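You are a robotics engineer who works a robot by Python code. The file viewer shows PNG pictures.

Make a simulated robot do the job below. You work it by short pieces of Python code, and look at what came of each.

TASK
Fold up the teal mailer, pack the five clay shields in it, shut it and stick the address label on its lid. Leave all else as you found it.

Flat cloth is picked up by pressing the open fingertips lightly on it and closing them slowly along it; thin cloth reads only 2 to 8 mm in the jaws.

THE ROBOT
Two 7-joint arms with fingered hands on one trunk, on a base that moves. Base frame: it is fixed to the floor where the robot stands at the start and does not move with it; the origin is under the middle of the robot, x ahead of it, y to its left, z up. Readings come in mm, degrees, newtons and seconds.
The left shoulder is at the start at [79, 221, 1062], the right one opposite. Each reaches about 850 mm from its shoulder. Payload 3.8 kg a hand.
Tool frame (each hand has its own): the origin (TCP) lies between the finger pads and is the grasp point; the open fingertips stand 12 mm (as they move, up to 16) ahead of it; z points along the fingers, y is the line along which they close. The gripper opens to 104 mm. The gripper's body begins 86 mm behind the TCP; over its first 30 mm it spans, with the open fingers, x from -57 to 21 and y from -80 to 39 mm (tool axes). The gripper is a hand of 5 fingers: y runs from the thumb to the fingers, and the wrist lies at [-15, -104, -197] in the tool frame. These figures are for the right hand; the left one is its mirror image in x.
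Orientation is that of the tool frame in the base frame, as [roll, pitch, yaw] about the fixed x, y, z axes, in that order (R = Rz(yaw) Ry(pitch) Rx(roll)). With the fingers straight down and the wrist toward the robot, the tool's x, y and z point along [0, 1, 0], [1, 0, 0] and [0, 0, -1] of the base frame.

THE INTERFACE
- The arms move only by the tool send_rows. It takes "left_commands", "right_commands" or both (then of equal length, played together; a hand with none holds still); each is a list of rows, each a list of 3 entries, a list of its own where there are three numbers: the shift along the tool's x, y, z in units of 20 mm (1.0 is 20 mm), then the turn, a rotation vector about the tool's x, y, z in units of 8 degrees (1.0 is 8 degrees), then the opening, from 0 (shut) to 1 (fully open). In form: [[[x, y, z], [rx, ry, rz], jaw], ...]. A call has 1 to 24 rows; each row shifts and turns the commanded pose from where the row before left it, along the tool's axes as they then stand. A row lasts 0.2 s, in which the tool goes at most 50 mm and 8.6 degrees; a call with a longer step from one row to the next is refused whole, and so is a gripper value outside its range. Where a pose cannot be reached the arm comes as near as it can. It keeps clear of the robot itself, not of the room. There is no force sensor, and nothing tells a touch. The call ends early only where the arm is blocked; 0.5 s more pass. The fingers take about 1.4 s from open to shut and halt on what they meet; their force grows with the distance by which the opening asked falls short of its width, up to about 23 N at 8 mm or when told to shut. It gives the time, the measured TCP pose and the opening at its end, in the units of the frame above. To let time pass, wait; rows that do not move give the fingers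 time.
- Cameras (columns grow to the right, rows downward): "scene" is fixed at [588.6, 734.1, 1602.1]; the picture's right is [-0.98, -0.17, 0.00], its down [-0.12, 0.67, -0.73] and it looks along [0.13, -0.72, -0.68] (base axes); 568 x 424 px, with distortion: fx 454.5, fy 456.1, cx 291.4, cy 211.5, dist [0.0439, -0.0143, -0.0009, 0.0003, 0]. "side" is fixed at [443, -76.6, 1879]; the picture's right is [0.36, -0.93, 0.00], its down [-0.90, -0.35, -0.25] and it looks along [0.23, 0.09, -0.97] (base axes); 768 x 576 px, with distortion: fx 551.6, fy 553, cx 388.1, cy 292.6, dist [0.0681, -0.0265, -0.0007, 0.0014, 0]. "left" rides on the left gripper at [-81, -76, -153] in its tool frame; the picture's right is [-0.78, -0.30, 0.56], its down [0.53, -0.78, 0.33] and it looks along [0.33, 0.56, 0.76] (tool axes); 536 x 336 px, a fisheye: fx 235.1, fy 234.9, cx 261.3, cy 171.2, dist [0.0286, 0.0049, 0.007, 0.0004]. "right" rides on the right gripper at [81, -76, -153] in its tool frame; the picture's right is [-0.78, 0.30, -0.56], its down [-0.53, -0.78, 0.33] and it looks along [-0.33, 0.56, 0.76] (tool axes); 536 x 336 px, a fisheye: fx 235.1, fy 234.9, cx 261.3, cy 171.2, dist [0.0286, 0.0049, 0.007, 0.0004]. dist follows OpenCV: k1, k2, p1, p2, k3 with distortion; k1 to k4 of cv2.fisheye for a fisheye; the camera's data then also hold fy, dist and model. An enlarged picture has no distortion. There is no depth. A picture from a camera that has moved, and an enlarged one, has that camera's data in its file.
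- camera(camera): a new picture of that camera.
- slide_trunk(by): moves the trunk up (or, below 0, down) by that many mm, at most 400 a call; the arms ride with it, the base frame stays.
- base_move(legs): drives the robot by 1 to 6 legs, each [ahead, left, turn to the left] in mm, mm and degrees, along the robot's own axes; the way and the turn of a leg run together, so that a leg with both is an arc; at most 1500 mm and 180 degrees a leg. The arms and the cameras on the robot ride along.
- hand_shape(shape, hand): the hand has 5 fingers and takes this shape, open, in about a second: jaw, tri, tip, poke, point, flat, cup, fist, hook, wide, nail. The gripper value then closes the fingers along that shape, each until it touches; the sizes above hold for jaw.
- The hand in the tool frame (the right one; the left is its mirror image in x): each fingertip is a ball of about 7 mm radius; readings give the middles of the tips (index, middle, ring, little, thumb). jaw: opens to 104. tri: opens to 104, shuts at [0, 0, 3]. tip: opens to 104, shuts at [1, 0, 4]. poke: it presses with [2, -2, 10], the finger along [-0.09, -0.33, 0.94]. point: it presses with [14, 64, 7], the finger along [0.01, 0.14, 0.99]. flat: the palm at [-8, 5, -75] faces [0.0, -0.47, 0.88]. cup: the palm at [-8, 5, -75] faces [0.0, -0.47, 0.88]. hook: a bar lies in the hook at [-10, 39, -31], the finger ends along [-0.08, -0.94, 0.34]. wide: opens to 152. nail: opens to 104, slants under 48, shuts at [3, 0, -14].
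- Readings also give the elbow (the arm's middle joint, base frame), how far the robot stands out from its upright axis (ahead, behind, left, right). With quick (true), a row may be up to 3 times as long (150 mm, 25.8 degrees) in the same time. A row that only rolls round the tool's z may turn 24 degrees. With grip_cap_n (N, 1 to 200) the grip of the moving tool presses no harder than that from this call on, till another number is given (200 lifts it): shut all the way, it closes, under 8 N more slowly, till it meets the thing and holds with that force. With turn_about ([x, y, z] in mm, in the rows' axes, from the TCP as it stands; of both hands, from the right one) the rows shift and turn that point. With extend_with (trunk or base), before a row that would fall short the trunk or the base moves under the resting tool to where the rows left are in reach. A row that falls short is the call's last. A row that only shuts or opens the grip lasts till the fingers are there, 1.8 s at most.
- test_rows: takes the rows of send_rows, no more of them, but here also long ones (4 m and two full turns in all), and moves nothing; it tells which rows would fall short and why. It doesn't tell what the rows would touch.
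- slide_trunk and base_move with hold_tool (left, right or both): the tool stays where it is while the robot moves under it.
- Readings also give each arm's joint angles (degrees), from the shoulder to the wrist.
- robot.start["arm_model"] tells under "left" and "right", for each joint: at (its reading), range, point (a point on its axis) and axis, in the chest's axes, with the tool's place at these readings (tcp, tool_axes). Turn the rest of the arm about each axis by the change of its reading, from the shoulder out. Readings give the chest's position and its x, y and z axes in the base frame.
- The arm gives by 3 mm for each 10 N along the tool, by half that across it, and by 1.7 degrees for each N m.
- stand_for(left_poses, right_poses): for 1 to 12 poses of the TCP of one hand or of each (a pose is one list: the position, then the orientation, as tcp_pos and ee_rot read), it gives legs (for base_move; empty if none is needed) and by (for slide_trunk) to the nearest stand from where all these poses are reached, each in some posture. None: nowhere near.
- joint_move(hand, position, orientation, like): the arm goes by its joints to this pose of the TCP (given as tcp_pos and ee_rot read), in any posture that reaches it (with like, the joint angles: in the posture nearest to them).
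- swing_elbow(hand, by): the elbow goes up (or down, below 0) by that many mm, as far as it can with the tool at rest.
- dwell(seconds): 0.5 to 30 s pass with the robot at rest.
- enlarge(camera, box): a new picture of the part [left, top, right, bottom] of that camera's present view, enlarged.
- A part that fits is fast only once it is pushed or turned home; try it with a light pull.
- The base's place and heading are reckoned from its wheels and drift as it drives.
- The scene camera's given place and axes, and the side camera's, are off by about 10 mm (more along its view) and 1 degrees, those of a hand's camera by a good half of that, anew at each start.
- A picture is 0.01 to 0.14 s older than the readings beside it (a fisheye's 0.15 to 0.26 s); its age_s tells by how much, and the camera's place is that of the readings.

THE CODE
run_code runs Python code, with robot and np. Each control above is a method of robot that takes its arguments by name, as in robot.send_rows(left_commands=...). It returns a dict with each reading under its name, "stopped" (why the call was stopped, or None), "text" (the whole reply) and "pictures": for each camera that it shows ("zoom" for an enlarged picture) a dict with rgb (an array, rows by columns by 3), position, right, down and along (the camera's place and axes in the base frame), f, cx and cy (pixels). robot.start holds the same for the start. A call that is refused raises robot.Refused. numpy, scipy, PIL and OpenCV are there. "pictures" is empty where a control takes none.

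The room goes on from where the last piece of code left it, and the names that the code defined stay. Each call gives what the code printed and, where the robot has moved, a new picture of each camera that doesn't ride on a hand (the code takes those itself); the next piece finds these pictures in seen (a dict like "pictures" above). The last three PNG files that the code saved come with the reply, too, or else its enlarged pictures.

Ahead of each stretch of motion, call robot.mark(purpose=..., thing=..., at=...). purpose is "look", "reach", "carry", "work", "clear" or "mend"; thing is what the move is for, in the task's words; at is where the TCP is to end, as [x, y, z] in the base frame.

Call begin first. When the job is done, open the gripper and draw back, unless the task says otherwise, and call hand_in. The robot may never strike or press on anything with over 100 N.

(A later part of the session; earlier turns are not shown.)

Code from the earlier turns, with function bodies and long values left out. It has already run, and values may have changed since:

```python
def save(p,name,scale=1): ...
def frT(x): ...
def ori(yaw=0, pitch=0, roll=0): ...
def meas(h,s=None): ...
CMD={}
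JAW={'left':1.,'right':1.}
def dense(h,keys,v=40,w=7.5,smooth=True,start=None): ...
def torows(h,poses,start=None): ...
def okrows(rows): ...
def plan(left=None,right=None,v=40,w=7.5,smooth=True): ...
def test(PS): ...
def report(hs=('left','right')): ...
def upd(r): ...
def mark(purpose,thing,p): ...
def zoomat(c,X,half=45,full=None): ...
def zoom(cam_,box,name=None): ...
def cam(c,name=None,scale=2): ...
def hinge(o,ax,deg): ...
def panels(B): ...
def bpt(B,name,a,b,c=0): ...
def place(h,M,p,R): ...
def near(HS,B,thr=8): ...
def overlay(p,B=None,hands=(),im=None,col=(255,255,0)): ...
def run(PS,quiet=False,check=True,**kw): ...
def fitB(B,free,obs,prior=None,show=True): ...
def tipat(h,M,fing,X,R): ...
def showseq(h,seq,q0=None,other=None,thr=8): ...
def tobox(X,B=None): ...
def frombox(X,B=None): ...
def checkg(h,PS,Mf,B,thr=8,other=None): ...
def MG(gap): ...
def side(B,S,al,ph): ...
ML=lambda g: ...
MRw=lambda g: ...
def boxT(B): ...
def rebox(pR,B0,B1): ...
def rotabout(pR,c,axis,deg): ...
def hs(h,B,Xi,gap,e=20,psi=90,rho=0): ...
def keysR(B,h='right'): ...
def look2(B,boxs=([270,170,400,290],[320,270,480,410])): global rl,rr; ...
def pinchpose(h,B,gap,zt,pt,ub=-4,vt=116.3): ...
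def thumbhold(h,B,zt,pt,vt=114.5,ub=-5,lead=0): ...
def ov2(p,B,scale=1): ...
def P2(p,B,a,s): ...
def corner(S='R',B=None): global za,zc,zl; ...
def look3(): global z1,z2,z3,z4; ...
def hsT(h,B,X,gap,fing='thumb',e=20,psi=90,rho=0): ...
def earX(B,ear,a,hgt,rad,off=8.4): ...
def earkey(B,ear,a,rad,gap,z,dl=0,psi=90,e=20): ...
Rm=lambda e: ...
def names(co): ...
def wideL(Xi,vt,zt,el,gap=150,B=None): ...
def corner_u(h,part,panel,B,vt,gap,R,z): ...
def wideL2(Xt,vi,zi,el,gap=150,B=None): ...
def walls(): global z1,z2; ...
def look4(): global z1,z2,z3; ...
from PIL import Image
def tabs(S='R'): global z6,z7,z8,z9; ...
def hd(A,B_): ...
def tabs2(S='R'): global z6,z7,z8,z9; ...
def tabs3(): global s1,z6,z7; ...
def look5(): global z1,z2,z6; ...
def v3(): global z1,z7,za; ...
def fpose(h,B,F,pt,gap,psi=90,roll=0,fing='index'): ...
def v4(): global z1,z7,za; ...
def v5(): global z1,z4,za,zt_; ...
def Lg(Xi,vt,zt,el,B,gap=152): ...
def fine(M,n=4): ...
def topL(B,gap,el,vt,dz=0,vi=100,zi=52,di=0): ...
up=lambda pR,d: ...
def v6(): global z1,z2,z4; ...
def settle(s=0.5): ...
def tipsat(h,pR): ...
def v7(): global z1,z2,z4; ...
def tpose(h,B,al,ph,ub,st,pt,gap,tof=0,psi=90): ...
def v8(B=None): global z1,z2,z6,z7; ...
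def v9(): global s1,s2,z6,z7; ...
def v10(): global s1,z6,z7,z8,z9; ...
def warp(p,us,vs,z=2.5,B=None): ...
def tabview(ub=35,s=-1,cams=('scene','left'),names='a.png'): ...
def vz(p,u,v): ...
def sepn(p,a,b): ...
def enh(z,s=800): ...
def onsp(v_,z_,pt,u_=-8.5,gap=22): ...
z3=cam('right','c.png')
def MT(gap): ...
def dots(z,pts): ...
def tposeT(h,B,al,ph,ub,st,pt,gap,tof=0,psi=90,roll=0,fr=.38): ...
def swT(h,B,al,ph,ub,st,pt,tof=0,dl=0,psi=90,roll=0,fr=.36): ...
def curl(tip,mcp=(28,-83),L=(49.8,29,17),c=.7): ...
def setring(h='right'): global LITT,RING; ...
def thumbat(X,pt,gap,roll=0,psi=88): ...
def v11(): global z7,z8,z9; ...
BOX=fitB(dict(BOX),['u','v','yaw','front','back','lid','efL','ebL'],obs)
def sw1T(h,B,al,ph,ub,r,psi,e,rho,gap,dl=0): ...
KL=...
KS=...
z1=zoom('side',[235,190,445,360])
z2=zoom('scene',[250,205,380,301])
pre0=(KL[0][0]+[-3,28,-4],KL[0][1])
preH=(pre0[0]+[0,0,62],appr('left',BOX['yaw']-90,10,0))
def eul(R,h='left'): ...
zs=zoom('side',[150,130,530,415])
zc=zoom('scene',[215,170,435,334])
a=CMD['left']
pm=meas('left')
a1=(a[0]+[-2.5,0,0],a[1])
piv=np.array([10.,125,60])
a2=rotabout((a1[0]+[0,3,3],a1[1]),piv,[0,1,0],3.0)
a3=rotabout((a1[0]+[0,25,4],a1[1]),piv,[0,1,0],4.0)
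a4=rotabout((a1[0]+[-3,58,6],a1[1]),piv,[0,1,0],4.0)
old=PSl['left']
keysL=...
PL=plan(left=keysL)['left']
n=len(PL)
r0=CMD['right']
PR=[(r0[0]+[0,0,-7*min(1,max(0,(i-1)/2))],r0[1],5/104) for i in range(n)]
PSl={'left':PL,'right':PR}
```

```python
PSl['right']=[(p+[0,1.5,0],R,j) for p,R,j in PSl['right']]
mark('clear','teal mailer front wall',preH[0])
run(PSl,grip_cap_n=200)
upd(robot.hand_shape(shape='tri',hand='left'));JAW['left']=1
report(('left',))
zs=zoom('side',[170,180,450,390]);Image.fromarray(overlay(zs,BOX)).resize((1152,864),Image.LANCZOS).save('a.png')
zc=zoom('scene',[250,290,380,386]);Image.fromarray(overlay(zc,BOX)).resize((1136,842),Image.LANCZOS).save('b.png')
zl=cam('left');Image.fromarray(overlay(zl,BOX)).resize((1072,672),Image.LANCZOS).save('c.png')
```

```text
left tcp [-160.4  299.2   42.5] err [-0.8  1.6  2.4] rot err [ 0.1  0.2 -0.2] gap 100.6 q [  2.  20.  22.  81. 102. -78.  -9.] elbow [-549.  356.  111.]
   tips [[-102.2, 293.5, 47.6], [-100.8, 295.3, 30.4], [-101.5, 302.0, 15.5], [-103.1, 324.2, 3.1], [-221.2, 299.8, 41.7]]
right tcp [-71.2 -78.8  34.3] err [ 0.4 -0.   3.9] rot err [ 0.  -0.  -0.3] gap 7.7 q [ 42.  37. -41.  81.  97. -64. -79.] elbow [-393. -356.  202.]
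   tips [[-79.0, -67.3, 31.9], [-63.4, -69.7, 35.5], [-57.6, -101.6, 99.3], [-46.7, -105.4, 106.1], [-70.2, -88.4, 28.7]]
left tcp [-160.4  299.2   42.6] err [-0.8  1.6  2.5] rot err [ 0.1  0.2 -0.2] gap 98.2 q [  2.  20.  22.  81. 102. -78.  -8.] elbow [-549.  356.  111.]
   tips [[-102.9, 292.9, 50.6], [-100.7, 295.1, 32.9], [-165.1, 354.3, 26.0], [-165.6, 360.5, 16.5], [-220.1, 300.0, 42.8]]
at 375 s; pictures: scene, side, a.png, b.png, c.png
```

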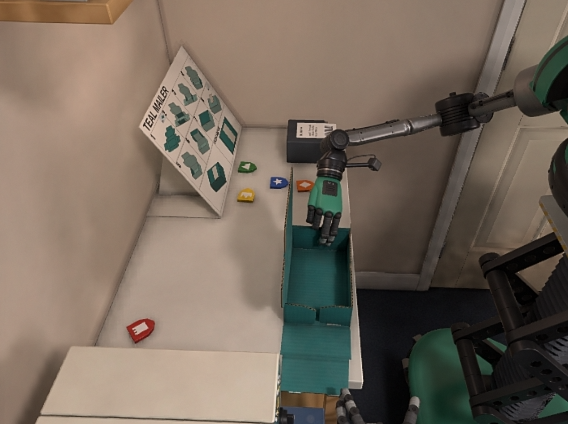

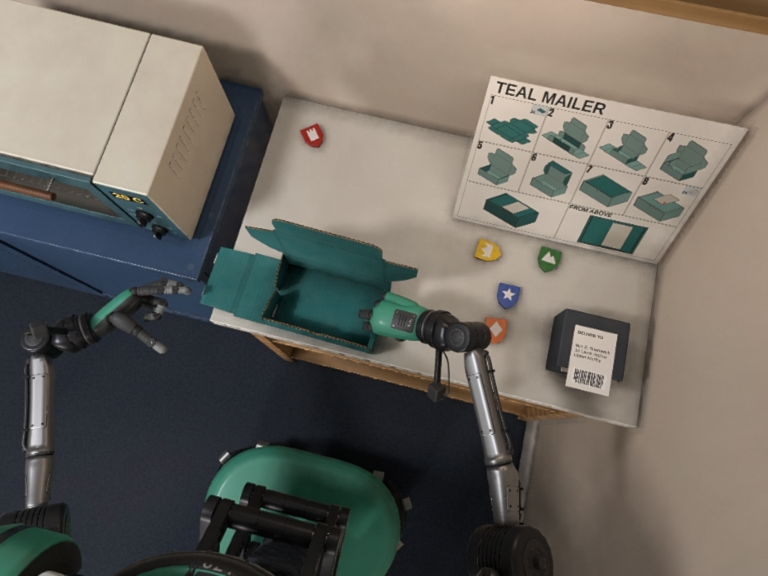

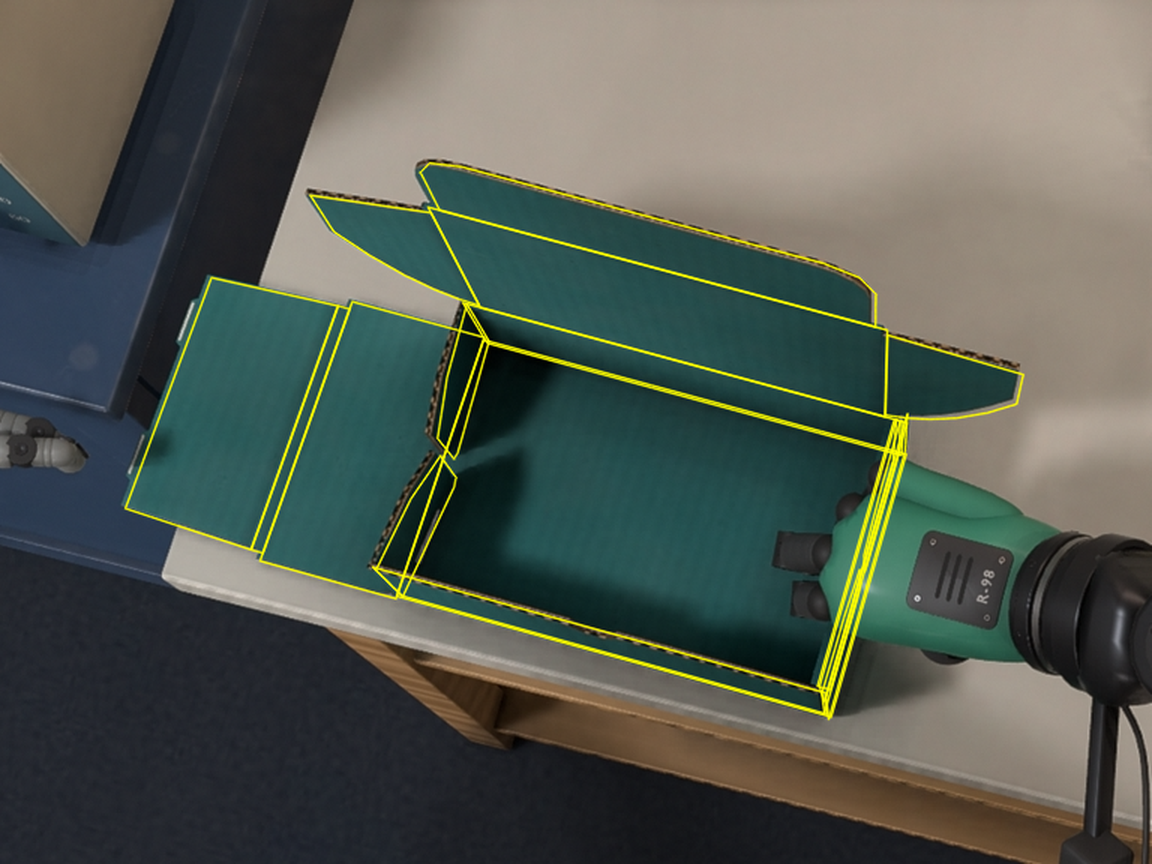

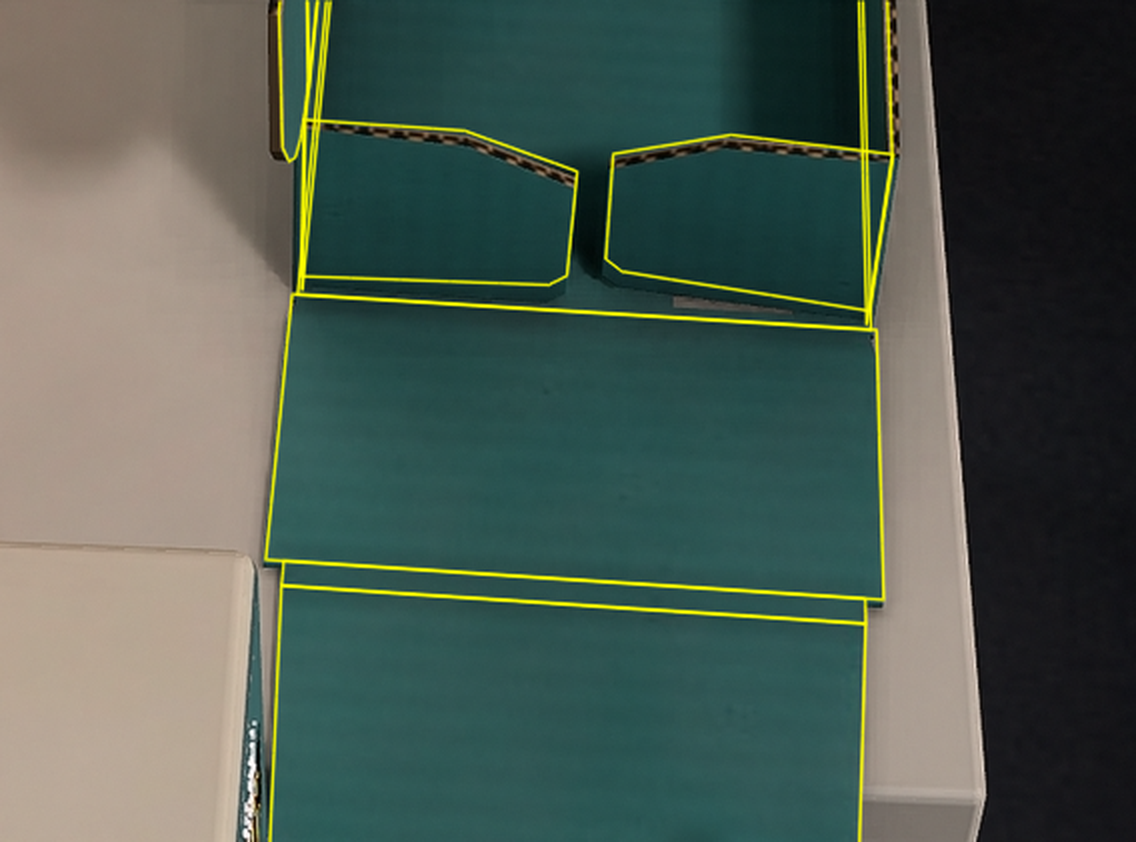

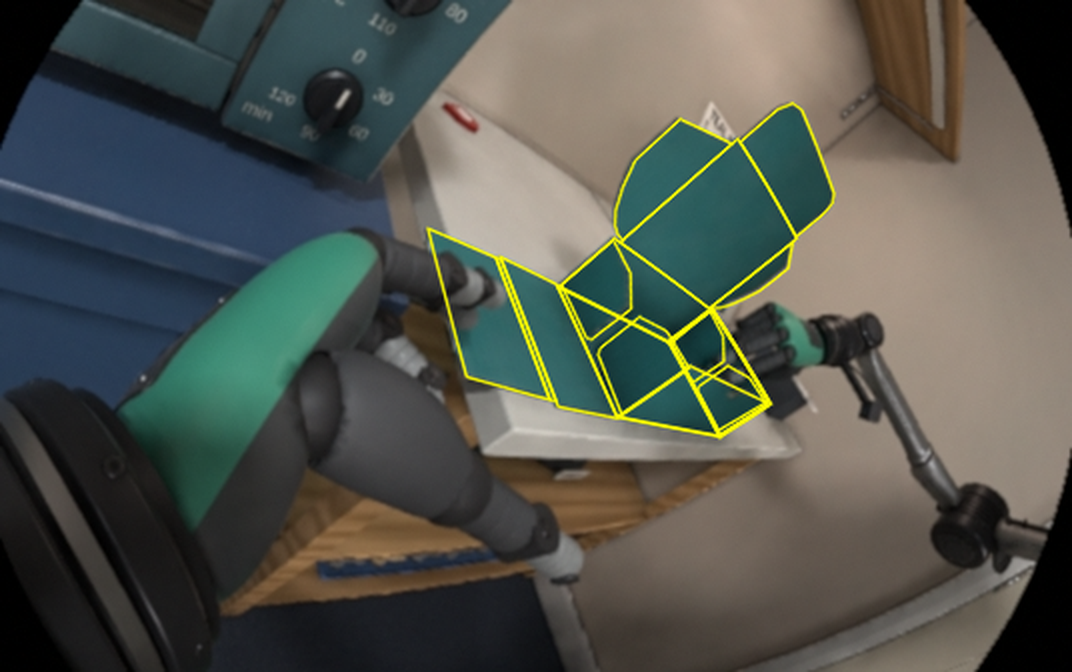

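```python
BOX.update(ebL=89.5,efL=94.5,front=89.3,back=90.8,lid=-1.0)
setring('left')
BsL=dict(BOX)
def info(k,h='left'):
    HS=place(h,k[2],k[0],k[1]);S=h[0].upper();T_,poly=panels(k[3])['in'+S];To,_=panels(k[3])['out'+S]
    o=[]
    for f in('index','middle'):
        Y=(HS[f][-1,:3]-T_[:3,3])@T_[:3,:3];o.append((f[0],round(Y[0]),round(abs(Y[1])-182.5),round(-Y[2]-8.5,1)))
    Y=(HS['thumb'][-1,:3]-To[:3,3])@To[:3,:3];o.append(('t',round(Y[0]),round(abs(Y[1])-108),round(-Y[2]-8.7,1)))
    return o
for k in KL+KS: print(k[3]['outL'],k[3]['spL']+k[3]['inL'],round(k[4]),info(k))
showseq('left',KL+KS,other=place('right',MT(8),*meas('right')),thr=5);
for a in [(80,68,56,53,0,79,6),(80,68,56,49,6,79,6),(82,74,56,48,0,79,6),(78,62,56,52,8,79,6)]:
    k=swT('left',BsL,a[0],a[1],-12,a[2],a[3],a[4],0,a[5],a[6]);print(a,np.round(k[0]),round(k[4]),info(k),np.round(k[1][:,2],2),np.round(k[1][:,1],2),near(place('left',k[2],k[0],k[1]),k[3],5))
```

```text
0 0.0 100 [('i', -48, 54, np.float64(2.2)), ('m', -48, 55, np.float64(19.8)), ('t', -163, 131, np.float64(10.4))]
12 8.0 100 [('i', -48, 50, np.float64(-0.2)), ('m', -48, 46, np.float64(17.0)), ('t', -163, 126, np.float64(0.8))]
25 16.0 98 [('i', -46, 42, np.float64(-0.2)), ('m', -44, 34, np.float64(15.1)), ('t', -157, 114, np.float64(10.9))]
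42 27.0 88 [('i', -44, 34, np.float64(-0.2)), ('m', -36, 22, np.float64(10.0)), ('t', -133, 87, np.float64(30.8))]
57 39.0 72 [('i', -38, 31, np.float64(-0.2)), ('m', -25, 20, np.float64(4.5)), ('t', -90, 65, np.float64(35.1))]
70 53.0 58 [('i', -30, 32, np.float64(-0.2)), ('m', -14, 25, np.float64(1.7)), ('t', -51, 56, np.float64(23.8))]
81 68.0 69 [('i', -22, 62, np.float64(0.0)), ('m', -5, 60, np.float64(3.0)), ('t', -18, 54, np.float64(1.8))]
87 90.0 44 [('i', -20, 39, np.float64(0.1)), ('m', -3, 37, np.float64(2.5)), ('t', -14, 53, np.float64(-0.2))]
88 114.0 35 [('i', -20, 34, np.float64(0.0)), ('m', -3, 32, np.float64(2.0)), ('t', -12, 52, np.float64(-0.2))]
88.5 135.0 28 [('i', -20, 32, np.float64(0.0)), ('m', -3, 30, np.float64(2.2)), ('t', -10, 49, np.float64(-0.2))]
[-157.  270.  -18.] [  6.  17.  19.  67. 105. -78. -19.] e 0 d 549 oth 304 {'index/inL': -0.0}
[-157.  264.   18.] [  1.  18.  18.  80. 104. -74. -12.] e 0 d 514 oth 291 {'index/inL': 0.0}
[-152.  248.   40.] [  1.  18.  17.  86. 103. -72. -17.] e 0 d 496 oth 269 {'index/inL': -0.0}
[-139.  223.   53.] [  4.  16.  15.  85. 106. -73. -35.] e 0 d 499 oth 238 {'index/inL': 0.0}
[-114.  197.   63.] [ 12.  16.  10.  78. 108. -77. -58.] e 0 d 519 oth 208 {'index/inL': -0.0, 'middle/inL': 4.7}
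[-91. 170.  74.] [ 21.  17.   3.  73. 109. -80. -76.] e 0 d 533 oth 177 {'index/inL': 0.0, 'middle/inL': 1.9}
[-72. 126.  86.] [ 28.  20.  -8.  74. 106. -79. -90.] e 0 d 531 oth 126 {'index/inL': 0.2, 'thumb/outL': 2.0, 'middle/inL': 3.2}
[-69. 122.  72.] [ 32.  26. -18.  78. 100. -74. -85.] e 0 d 520 oth 123 {'thumb/outL': 0.0, 'index/inL': 0.3, 'middle/inL': 2.7}
[-68. 122.  65.] [ 39.  32. -30.  81.  95. -71. -78.] e 0 d 511 oth 115 {'thumb/outL': 0.0, 'index/inL': 0.2, 'middle/inL': 2.2}
[-67. 123.  58.] [ 45.  34. -39.  81.  93. -70. -77.] e 0 d 510 oth 109 {'thumb/outL': -0.0, 'index/inL': 0.2, 'middle/inL': 2.4}
(80, 68, 56, 53, 0, 79, 6) [-67. 133.  83.] 53 [('i', -18, 48, np.float64(0.0)), ('m', -1, 46, np.float64(3.1)), ('t', -12, 56, np.float64(-0.2))] [ 0.2 -0.8 -0.6] [ 0.  -0.6  0.8] {'thumb/outL': 0.0, 'index/inL': 0.2, 'middle/inL': 3.3}
(80, 68, 56, 49, 6, 79, 6) [-66. 135.  84.] 60 [('i', -17, 51, np.float64(0.1)), ('m', 1, 49, np.float64(3.1)), ('t', -12, 56, np.float64(5.8))] [ 0.2 -0.7 -0.7] [ 0.  -0.7  0.8] {'index/inL': 0.3, 'middle/inL': 3.3}
(82, 74, 56, 48, 0, 79, 6) [-67. 131.  81.] 48 [('i', -17, 43, np.float64(0.1)), ('m', 0, 41, np.float64(2.9)), ('t', -12, 56, np.float64(-0.2))] [ 0.2 -0.7 -0.7] [ 0.  -0.7  0.7] {'thumb/outL': -0.0, 'index/inL': 0.3, 'middle/inL': 3.1}
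(78, 62, 56, 52, 8, 79, 6) [-66. 134.  90.] 78 [('i', -17, 67, np.float64(0.1)), ('m', 1, 65, np.float64(3.2)), ('t', -12, 56, np.float64(7.8))] [ 0.2 -0.8 -0.6] [ 0.  -0.6  0.8] {'index/inL': 0.4, 'middle/inL': 3.5}
at 375 s; pictures: none, as the robot has not moved
```

```python
keys=[(pre0[0],pre0[1],100/104,30)]+[(k[0],k[1],k[4]/104,sp) for k,sp in zip(KL[:4],(18,14,14,14))]
PSa=plan(left=keys)
checkg('left',PSa,lambda j:fine(MT(j*104),2),BOX,thr=8);test(PSa)
for p,R,j in PSa['left']: print(np.round(place('left',MT(j*104),p,R)['index'][-1,:3]),end=' ')
```

```text
left 12 rows {'index/inL': (-8.4, 4), 'middle/inL': (-6.2, 5), 'index/table': (6.9, 4), 'middle/table': (7.3, 5)}
left 12 rows: every row is in reach
left fingertips at the last pose, as now bent (base frame): [[585.0, 285.0, 885.0], [594.0, 291.0, 870.0], [533.0, 352.0, 847.0], [536.0, 360.0, 839.0], [482.0, 295.0, 828.0]]
[-101.  291.   21.] [-102.  291.   -9.] [-102.  286.  -13.] [-100.  265.  -10.] [-100.  261.   -2.] [-100.  260.   14.] [-100.  257.   29.] [-100.  248.   45.] [-99. 237.  57.] [-99. 226.  69.] [-98. 215.  78.] [-97. 209.  81.]
at 375 s; pictures: scene, side
```

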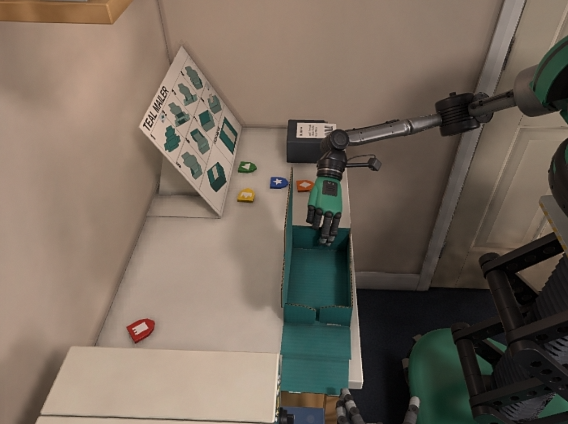

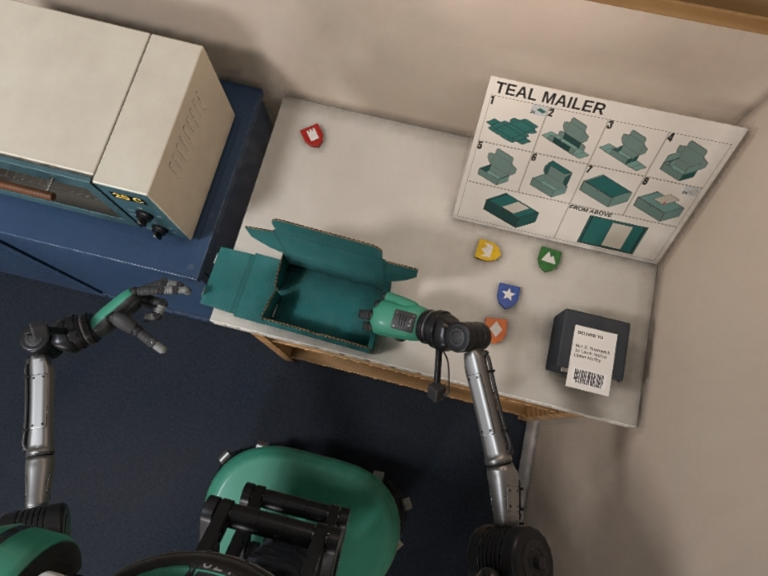

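```python
keys=[(pre0[0]+[0,0,-5],pre0[1],100/104,30),(KL[0][0]+[0,0,-5],KL[0][1],100/104,18)]+[(k[0],k[1],k[4]/104,sp) for k,sp in zip(KL[1:4],(14,14,14))]
PSa=plan(left=keys)
for p,R,j in PSa['left']: print(np.round(place('left',MT(j*104),p,R)['index'][-1,:3]),end=' ')
mark('work','teal mailer left side wall',KL[3][0])
run(PSa);settle()
def vL(B=None):
    global z1,z2,z3
    B=B or BOX
    z1=zoom('side',[190,190,400,347]);Image.fromarray(overlay(z1,B)).resize((1152,864),Image.LANCZOS).save('a.png')
    z2=zoomat('right',frT(frombox([0,120,50])),50);Image.fromarray(overlay(z2,B)).resize((800,800),Image.LANCZOS).save('b.png')
    z3=cam('left');Image.fromarray(overlay(z3,B)).resize((1072,672),Image.LANCZOS).save('c.png')
vL(side(BOX,'L',42,27))
```

```text
[-101.  291.   22.] [-102.  291.  -10.] [-103.  290.  -19.] [-100.  270.  -16.] [-100.  262.  -11.] [-100.  260.    2.] [-100.  259.   18.] [-100.  256.   32.] [-99. 246.  46.] [-99. 236.  58.] [-99. 226.  69.] [-98. 214.  78.] [-97. 209.  81.] left tcp [-138.2  225.2   54.7] err [0.7 2.3 1.9] rot err [0.2 0.1 0.4] gap 87.5 q [  5.  12.  19.  86. 101. -76. -34.] elbow [-534.  317.  100.]
   tips [[-94.6, 212.3, 83.6], [-88.2, 217.2, 66.8], [-134.9, 286.9, 49.6], [-129.5, 295.8, 42.5], [-185.2, 229.5, 31.5]]
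at 380 s; pictures: scene, side, a.png, b.png, c.png
```

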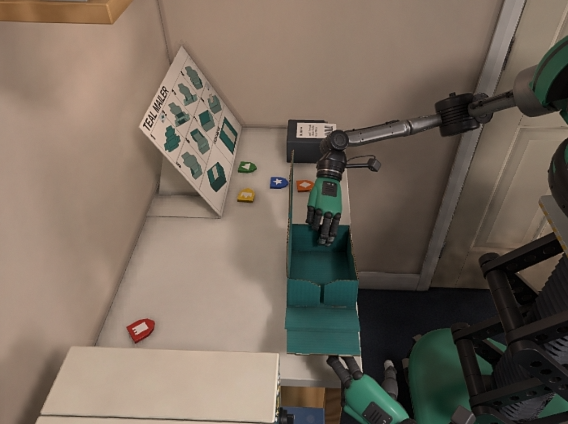

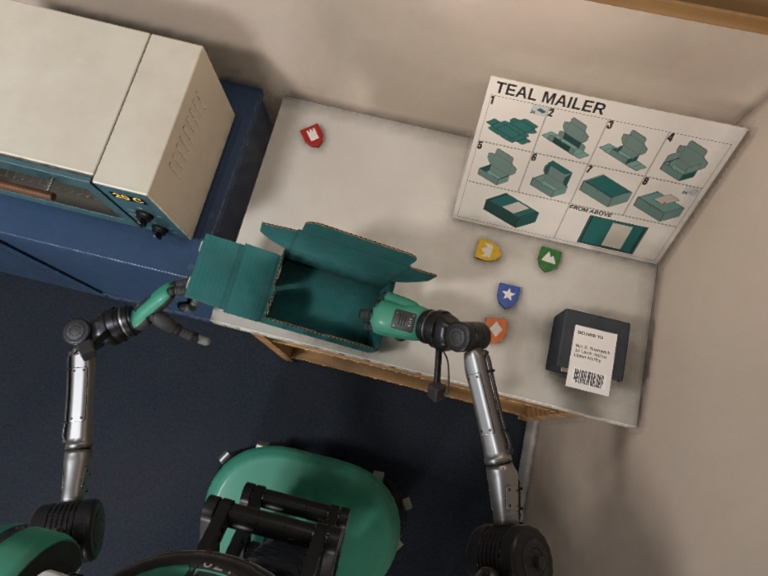

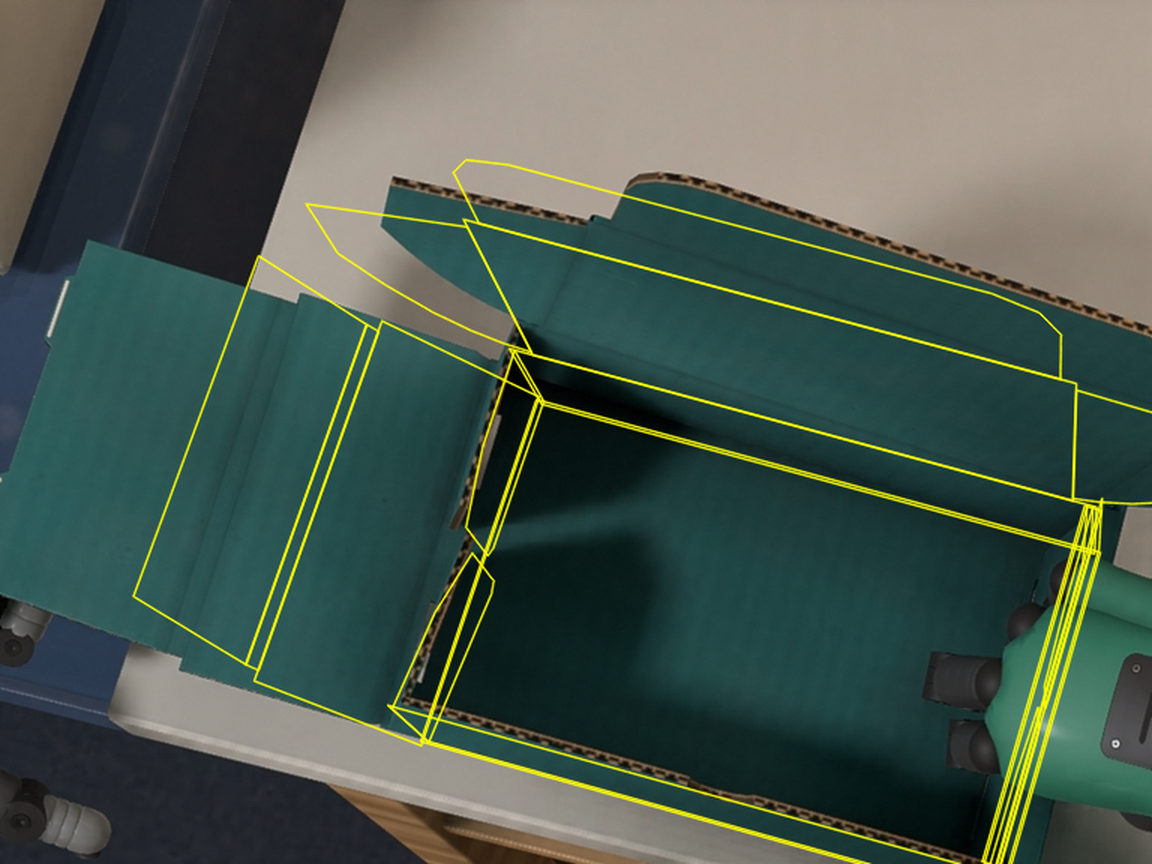

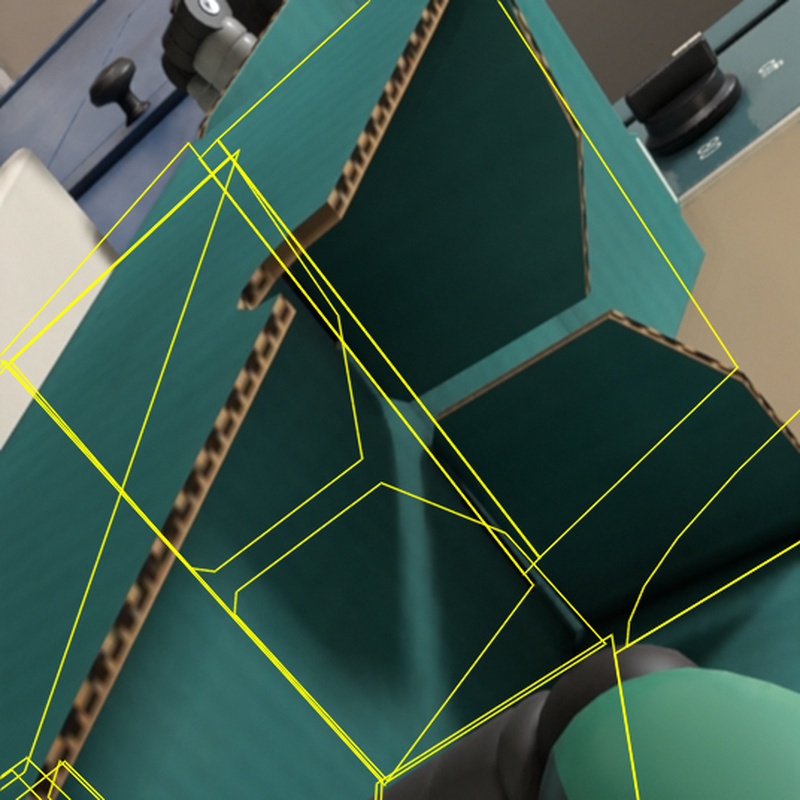

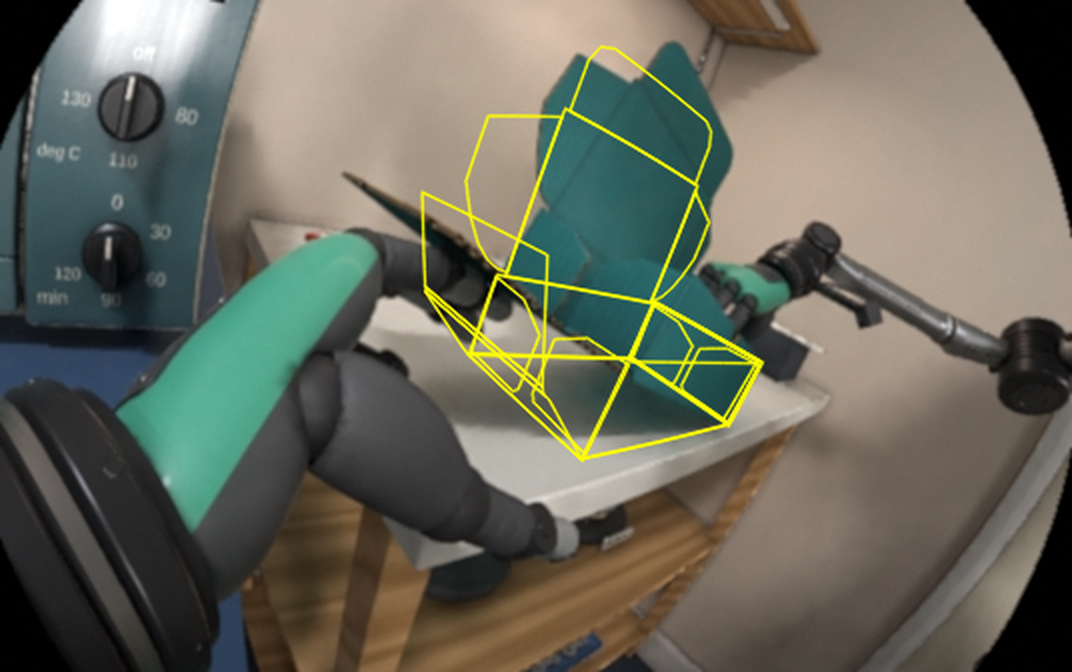

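```python
report(('right',))
z4=zoomat('left',frT(frombox([-60,-90,40])),60);save(z4,'a.png',1.6)
z5=zoom('scene',[270,195,380,277]);save(z5,'b.png',2)
z6=cam('right');save(z6,'c.png',2)
```

```text
right tcp [-71.1 -78.3  32. ] err [0.4 0.5 1.6] rot err [ 0.1  0.1 -0.3] gap 7.3 q [ 42.  37. -41.  81.  97. -64. -79.] elbow [-391. -357.  202.]
   tips [[-79.5, -68.2, 29.3], [-62.0, -68.3, 33.8], [-57.4, -101.2, 97.0], [-46.6, -105.0, 103.7], [-69.7, -88.2, 26.5]]
at 380 s; pictures: a.png, b.png, c.png
```

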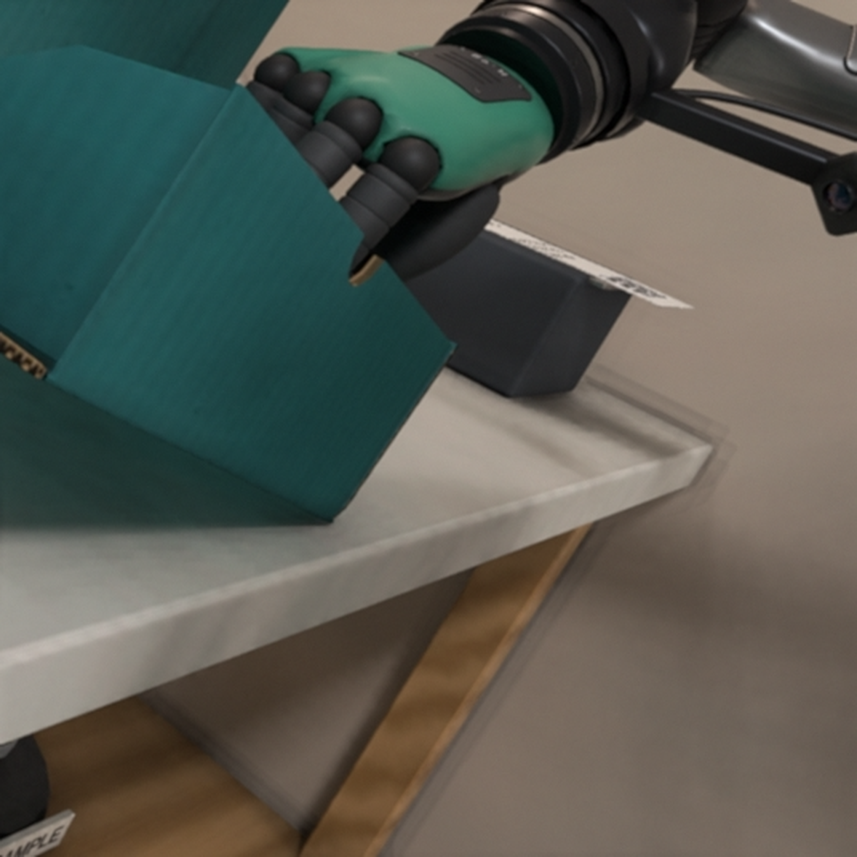

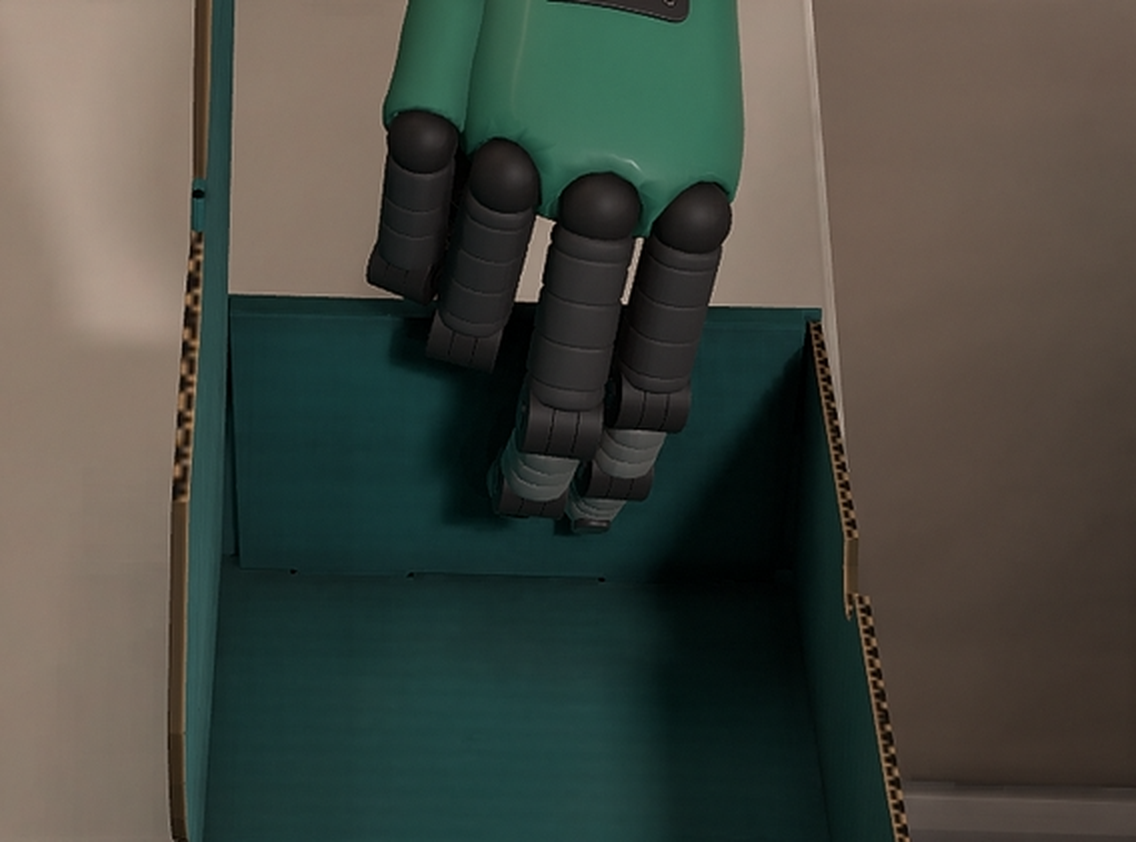

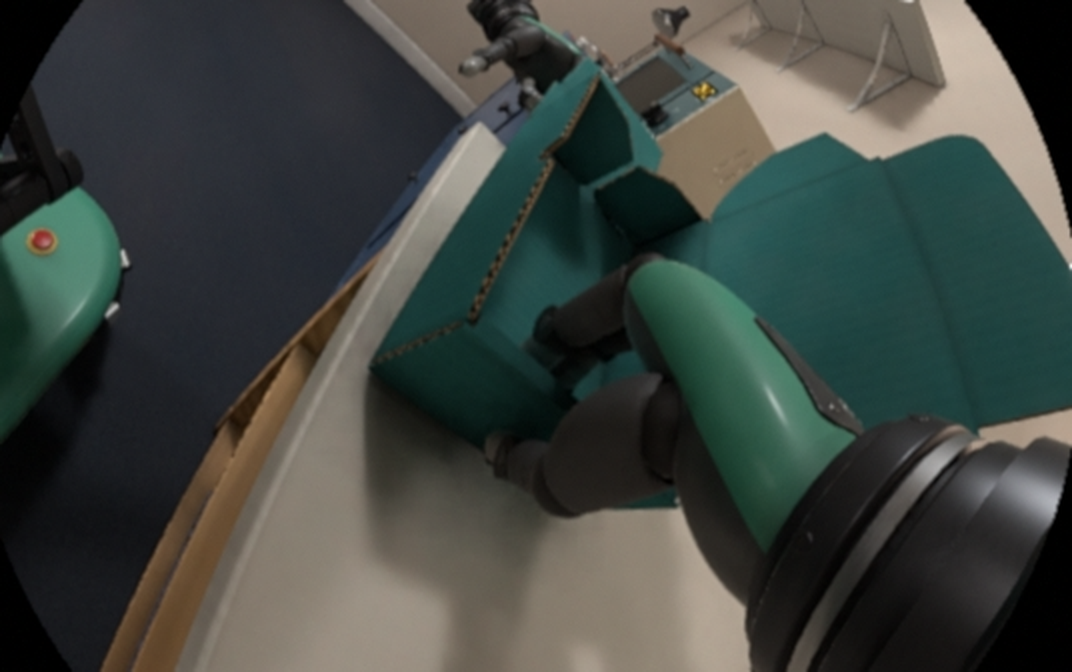

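```python
_panels0=panels
def panels(B):
    o=_panels0(B);r=B.get('roll',0)
    if r:
        T0=o['base'][0];c=(T0@np.array([0,-109.3,-1,1]))[:3];H=hinge(c,T0[:3,0],r)
        o={k:(H@T,p) for k,(T,p) in o.items()}
    return o
k=768/1152
z1=zoom('side',[190,190,400,347])
obs=[(z1,'inL',61,247.5,88*k,241*k),(z1,'outL',68,176.5,300*k,294*k),(z1,'outL',-68,176.5,180*k,669*k),(z1,'wingL',236.5,155,393*k,181*k),(z1,'front',-133.2,106,402*k,699*k),(z1,'lid',263.5,97.5,593*k,216*k),
 (z4,'base',-68,-109,332/1.6,521/1.6,-1),(z4,'front',-133.2,-108,453/1.6,345/1.6),(z4,'front',-133.2,106,241/1.6,87/1.6),(z4,'base',-68,106,50/1.6,378/1.6,-1)]
BT=fitB(dict(BOX,roll=17,outL=5,spL=1,inL=1),['u','v','yaw','roll','outL','spL'],obs)
Image.fromarray(overlay(z1,BT)).resize((1152,864),Image.LANCZOS).save('a.png')
Image.fromarray(overlay(z4,BT)).resize((857,857),Image.LANCZOS).save('b.png')
setring('right')
print(near(place('right',fine(MT(7.5)),*meas('right')),BT),near(place('left',fine(MT(88)),*meas('left')),BT))
```

```text
{'u': -61.2, 'v': 36.1, 'yaw': 0.3, 'roll': 16.1, 'outL': 4.3, 'spL': 2.2} res [-0.  -0.   0.4 -0.  -0.1  0.3 -0.1 -1.4 -0.5  1.3  0.2 -1.3  0.7 -0.1  0.1 -0.7  0.1 -0.9  0.   0.8]
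{'ring/spR': -1.6, 'ring/inR': -1.6, 'index/inR': -0.9, 'middle/inR': -0.6, 'thumb/outR': 0.5, 'ring/outR': 1.4, 'index/efR': 2.6, 'thumb/efR': 3.0, 'middle/efR': 3.4, 'middle/ebR': 3.9, 'index/outR': 5.1, 'middle/outR': 5.4, 'thumb/inR': 6.5, 'little/spR': 6.9, 'little/inR': 6.9} {'index/inL': -2.7, 'index/spL': 0.3, 'index/outL': 4.4}
at 380 s; pictures: a.png, b.png
```

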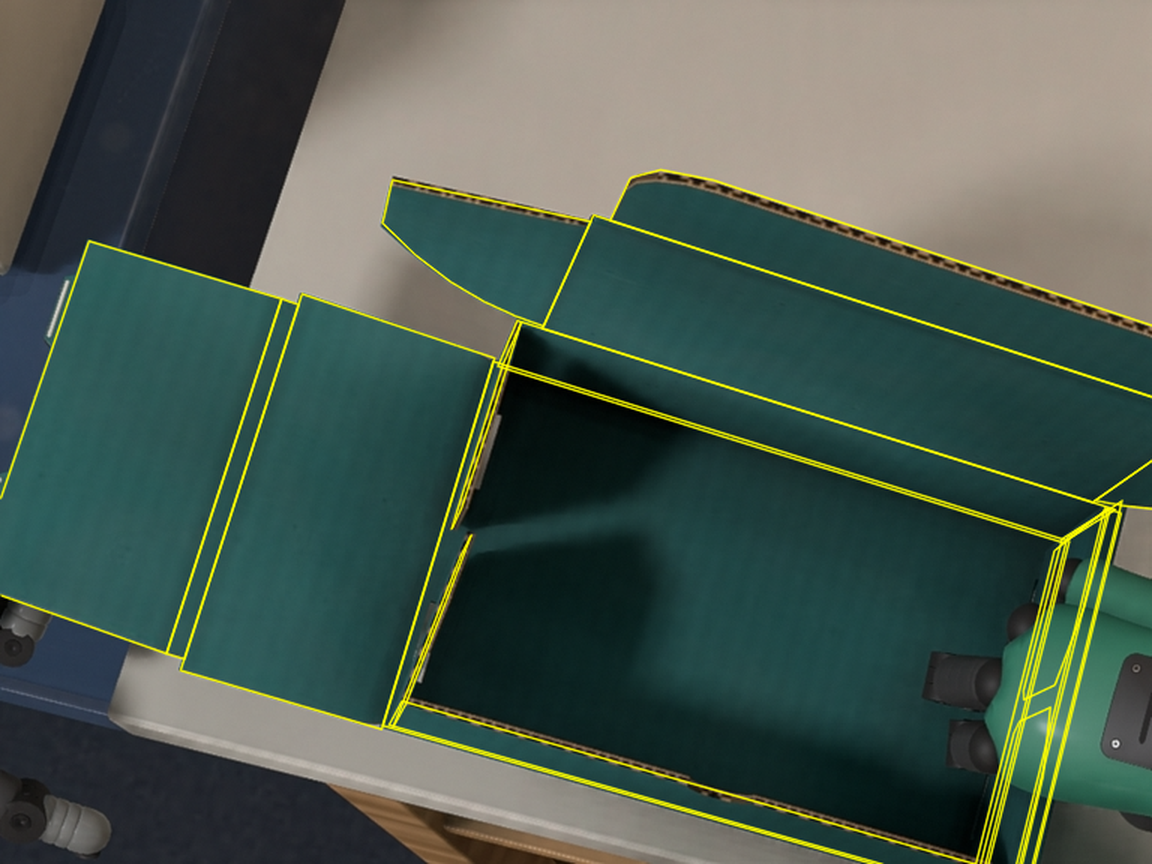

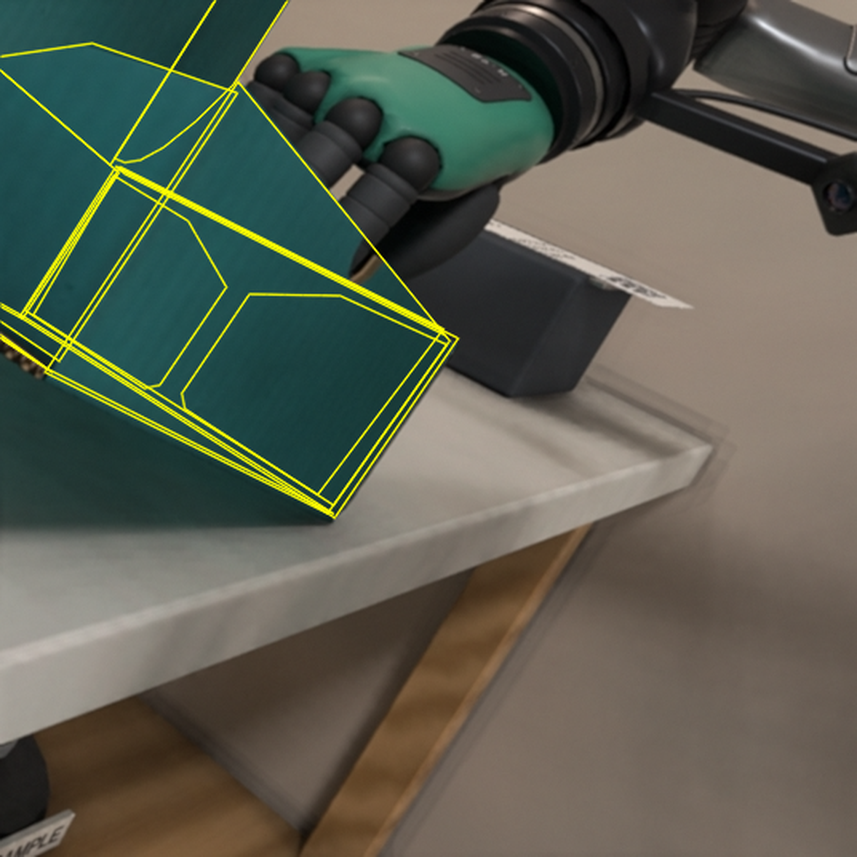

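```python
def floorpose(B,ub,vb,pt,gap=104,dz=0,psi=90,roll=0):
    M=fine(MT(gap),2);R=ori(B['yaw']+psi,pt,roll)
    p,R=tipat('right',M,'middle',bpt(B,'base',ub,vb,1.5+7.3),R)
    return p+[0,0,dz],R,M,B,gap
oth=place('left',MT(88),*meas('left'))
for pt,vb in[(0,-24),(0,-20),(-3,-20),(-6,-15)]:
    print('pt',pt,'vb',vb)
    seq=[floorpose(dict(BT,roll=r),6,vb,pt) for r in(16,10,5,0)]
    showseq('right',seq,other=oth,thr=7)
```

```text
pt 0 vb -24
[-64. -53.  37.] [ 60.  30. -58.  73.  89. -72. -61.] e 0 d 533 oth 193 {'thumb/outR': -3.3, 'thumb/spR': -3.3, 'middle/base': 0.5, 'index/base': 1.0, 'thumb/inR': 1.3}
[-64. -50.  28.] [ 60.  29. -59.  72.  89. -71. -62.] e 0 d 536 oth 190 {'thumb/outR': -3.6, 'thumb/spR': -3.6, 'middle/base': 0.5, 'index/base': 1.0, 'thumb/inR': 1.5}
[-64. -48.  21.] [ 59.  29. -59.  71.  89. -70. -62.] e 0 d 538 oth 188 {'thumb/outR': -2.8, 'thumb/spR': -2.8, 'middle/base': 0.5, 'index/base': 1.0, 'thumb/inR': 2.4, 'ring/inR': 6.3, 'ring/spR': 6.3, 'little/spR': 6.4, 'little/inR': 6.4}
[-64. -47.  14.] [ 58.  28. -59.  71.  88. -70. -63.] e 0 d 541 oth 187 {'thumb/outR': -1.9, 'thumb/spR': -1.9, 'little/inR': -0.1, 'little/spR': -0.1, 'middle/base': 0.5, 'index/base': 1.0, 'ring/inR': 1.4, 'middle/table': 2.5, 'ring/spR': 3.0, 'index/table': 3.0, 'thumb/inR': 3.5, 'thumb/table': 4.3, 'little/ebR': 4.5, 'ring/ebR': 5.1, 'little/outR': 5.9}
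pt 0 vb -20
[-64. -49.  38.] [ 60.  30. -59.  73.  89. -71. -61.] e 0 d 533 oth 189 {'thumb/outR': -6.3, 'thumb/spR': -6.3, 'thumb/inR': -1.8, 'middle/base': 0.5, 'index/base': 1.0, 'thumb/efR': 6.9}
[-64. -46.  29.] [ 60.  29. -59.  72.  89. -70. -61.] e 0 d 536 oth 186 {'thumb/outR': -6.9, 'thumb/spR': -6.9, 'thumb/inR': -1.8, 'middle/base': 0.5, 'index/base': 1.0, 'thumb/efR': 5.1}
[-64. -44.  22.] [ 59.  28. -59.  71.  89. -70. -62.] e 0 d 539 oth 184 {'thumb/outR': -6.4, 'thumb/spR': -6.4, 'thumb/inR': -1.1, 'middle/base': 0.5, 'index/base': 1.0, 'thumb/efR': 4.4}
[-64. -43.  14.] [ 59.  28. -59.  70.  88. -70. -63.] e 0 d 541 oth 183 {'thumb/outR': -5.4, 'thumb/spR': -5.4, 'thumb/inR': -0.1, 'middle/base': 0.5, 'index/base': 1.0, 'middle/table': 2.5, 'index/table': 3.0, 'little/inR': 3.9, 'little/spR': 3.9, 'thumb/table': 4.3, 'thumb/efR': 4.5, 'ring/inR': 5.4, 'ring/spR': 6.8}
pt -3 vb -20
[-64. -49.  41.] [ 63.  30. -62.  74.  88. -72. -58.] e 0 d 532 oth 187 {'thumb/outR': -5.7, 'thumb/spR': -5.7, 'thumb/inR': -1.3, 'middle/base': 0.5, 'index/base': 1.0}
[-64. -46.  32.] [ 62.  29. -62.  73.  88. -71. -59.] e 0 d 535 oth 183 {'thumb/outR': -6.7, 'thumb/spR': -6.7, 'thumb/inR': -2.0, 'middle/base': 0.5, 'index/base': 1.0, 'thumb/efR': 5.9}
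[-64. -44.  25.] [ 62.  28. -62.  72.  88. -70. -59.] e 0 d 537 oth 181 {'thumb/outR': -6.7, 'thumb/spR': -6.7, 'thumb/inR': -1.7, 'middle/base': 0.5, 'index/base': 1.0, 'thumb/efR': 4.8}
[-64. -43.  17.] [ 61.  28. -62.  71.  87. -70. -60.] e 0 d 540 oth 181 {'thumb/outR': -5.9, 'thumb/spR': -5.9, 'thumb/inR': -0.7, 'middle/base': 0.5, 'index/base': 1.0, 'middle/table': 2.5, 'index/table': 3.0, 'thumb/efR': 4.4}
pt -6 vb -15
[-64. -43.  46.] [ 65.  29. -65.  74.  87. -72. -55.] e 0 d 531 oth 180 {'thumb/outR': -7.8, 'thumb/spR': -7.8, 'thumb/inR': -4.1, 'middle/base': 0.5, 'index/base': 1.0}
[-64. -40.  36.] [ 65.  28. -66.  73.  87. -71. -55.] e 0 d 534 oth 176 {'thumb/outR': -10.3, 'thumb/spR': -10.3, 'thumb/inR': -5.6, 'middle/base': 0.5, 'index/base': 1.0, 'thumb/efR': 3.4, 'thumb/ebR': 6.8}
[-64. -38.  28.] [ 64.  27. -65.  72.  86. -71. -56.] e 0 d 537 oth 174 {'thumb/outR': -11.0, 'thumb/spR': -11.0, 'thumb/inR': -5.9, 'middle/base': 0.5, 'index/base': 1.0, 'thumb/efR': 1.5, 'thumb/ebR': 4.8}
[-64. -37.  20.] [ 64.  27. -65.  71.  86. -70. -57.] e 0 d 539 oth 173 {'thumb/outR': -10.9, 'thumb/spR': -10.9, 'thumb/inR': -5.6, 'thumb/efR': 0.4, 'middle/base': 0.5, 'index/base': 1.0, 'middle/table': 2.5, 'index/table': 3.0, 'thumb/ebR': 3.7}
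at 380 s; pictures: none, as the robot has not moved
```

```python
BF=dict(BT,roll=0,outL=3,spL=1,inL=1)
T0=panels(BF)['base'][0];cE=(T0@np.array([0,-109.3,-1,1]))[:3];axE=T0[:3,0]
N=8
lowL=(KL[0][0]+[-2,8,4],KL[0][1])
S_,f_=dense('left',[(KL[2][0]+[-1,6,0],KL[2][1],98/104,14),(KL[1][0]+[-2,6,0],KL[1][1],100/104,14),(lowL[0],lowL[1],100/104,14)])
PL=[];PR=[]
ss=np.linspace(0,S_,200);zs_=np.array([place('left',MT(f_(s)[2]*104),*f_(s)[:2])['index'][-1,2] for s in ss])
for i in range(1,N+1):
    t=i/N;t=t*t*(3-2*t)*.6+t*.4
    zt=zs_[0]+(zs_[-1]-zs_[0])*t;s=ss[np.argmin(abs(zs_-zt))];PL.append(f_(s))
    k=rotabout(CMD['right'],cE,axE,-16.1*t);PR.append((k[0],k[1],5/104))
PS1={'left':PL,'right':PR}
for (p,R,j),(p2,R2,j2) in zip(PL,PR): print(np.round(place('left',MT(j*104),p,R)['index'][-1,:3]),np.round(p2,1))
print([okrows(torows(h,PS1[h])) for h in PS1]);test(PS1)
# anchor pose inside
for pt,vb,g in[(12,0,20),(15,5,20),(8,0,20)]:
    k=floorpose(BF,0,vb,pt,g);showseq('right',[k],thr=15)
    HS=place('right',k[2],k[0],k[1]);print('   thumb z',HS['thumb'][-1,2].round(1),'idx',HS['index'][-1,2].round(1),'max v by z',[ (z,round(max(tobox(S[:,:3],BF)[m,1].max()+S[m,3].max() for S in HS.values() for m in [abs(S[:,2]-z)<12] if m.any()))) for z in (15,40,70,100,130)])
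```

```text
[-99. 223.  74.] [-71.5 -78.1  30.5]
[-99. 236.  64.] [-71.5 -77.1  30.6]
[-100.  248.   51.] [-71.5 -75.9  30.7]
[-102.  258.   38.] [-71.5 -74.5  30.8]
[-102.  265.   24.] [-71.6 -73.1  30.8]
[-102.  269.   11.] [-71.6 -71.8  30.8]
[-102.  271.    1.] [-71.6 -70.8  30.7]
[-102.  272.   -6.] [-71.6 -70.1  30.7]
[True, True]
left 8 rows: every row is in reach
left fingertips at the last pose, as now bent (base frame): [[559.0, 345.0, 796.0], [560.0, 347.0, 778.0], [496.0, 402.0, 768.0], [495.0, 410.0, 758.0], [458.0, 338.0, 787.0]]
right 8 rows: every row is in reach
right fingertips at the last pose, as now bent (base frame): [[628.0, 17.0, 825.0], [646.0, 21.0, 829.0], [651.0, 7.0, 900.0], [662.0, 7.0, 907.0], [641.0, -1.0, 829.0]]
[-70.  19.  10.] [ 51.  21. -50.  68.  90. -67. -68.] e 0 d 548 oth None {'thumb/base': -5.8, 'thumb/table': -3.8, 'middle/base': 0.5, 'index/base': 0.6, 'middle/table': 2.5, 'index/table': 2.6}
   thumb z 3.7 idx 9.9 max v by z [(15, 22), (40, 34), (70, 29), (100, 9), (130, -40)]
[-70.  24.   9.] [ 50.  20. -47.  67.  91. -67. -71.] e 0 d 551 oth None {'thumb/base': -7.6, 'thumb/table': -5.6, 'middle/base': 0.5, 'index/base': 0.6, 'middle/table': 2.5, 'index/table': 2.6}
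   thumb z 1.9 idx 9.9 max v by z [(15, 27), (40, 36), (70, 32), (100, 9), (130, -52)]
[-70.  19.  11.] [ 54.  21. -54.  69.  88. -67. -64.] e 0 d 546 oth None {'thumb/base': -3.4, 'thumb/table': -1.4, 'middle/base': 0.5, 'index/base': 0.6, 'middle/table': 2.5, 'index/table': 2.6}
   thumb z 6.1 idx 9.9 max v by z [(15, 24), (40, 36), (70, 31), (100, 14), (130, -34)]
at 380 s; pictures: scene, side
```

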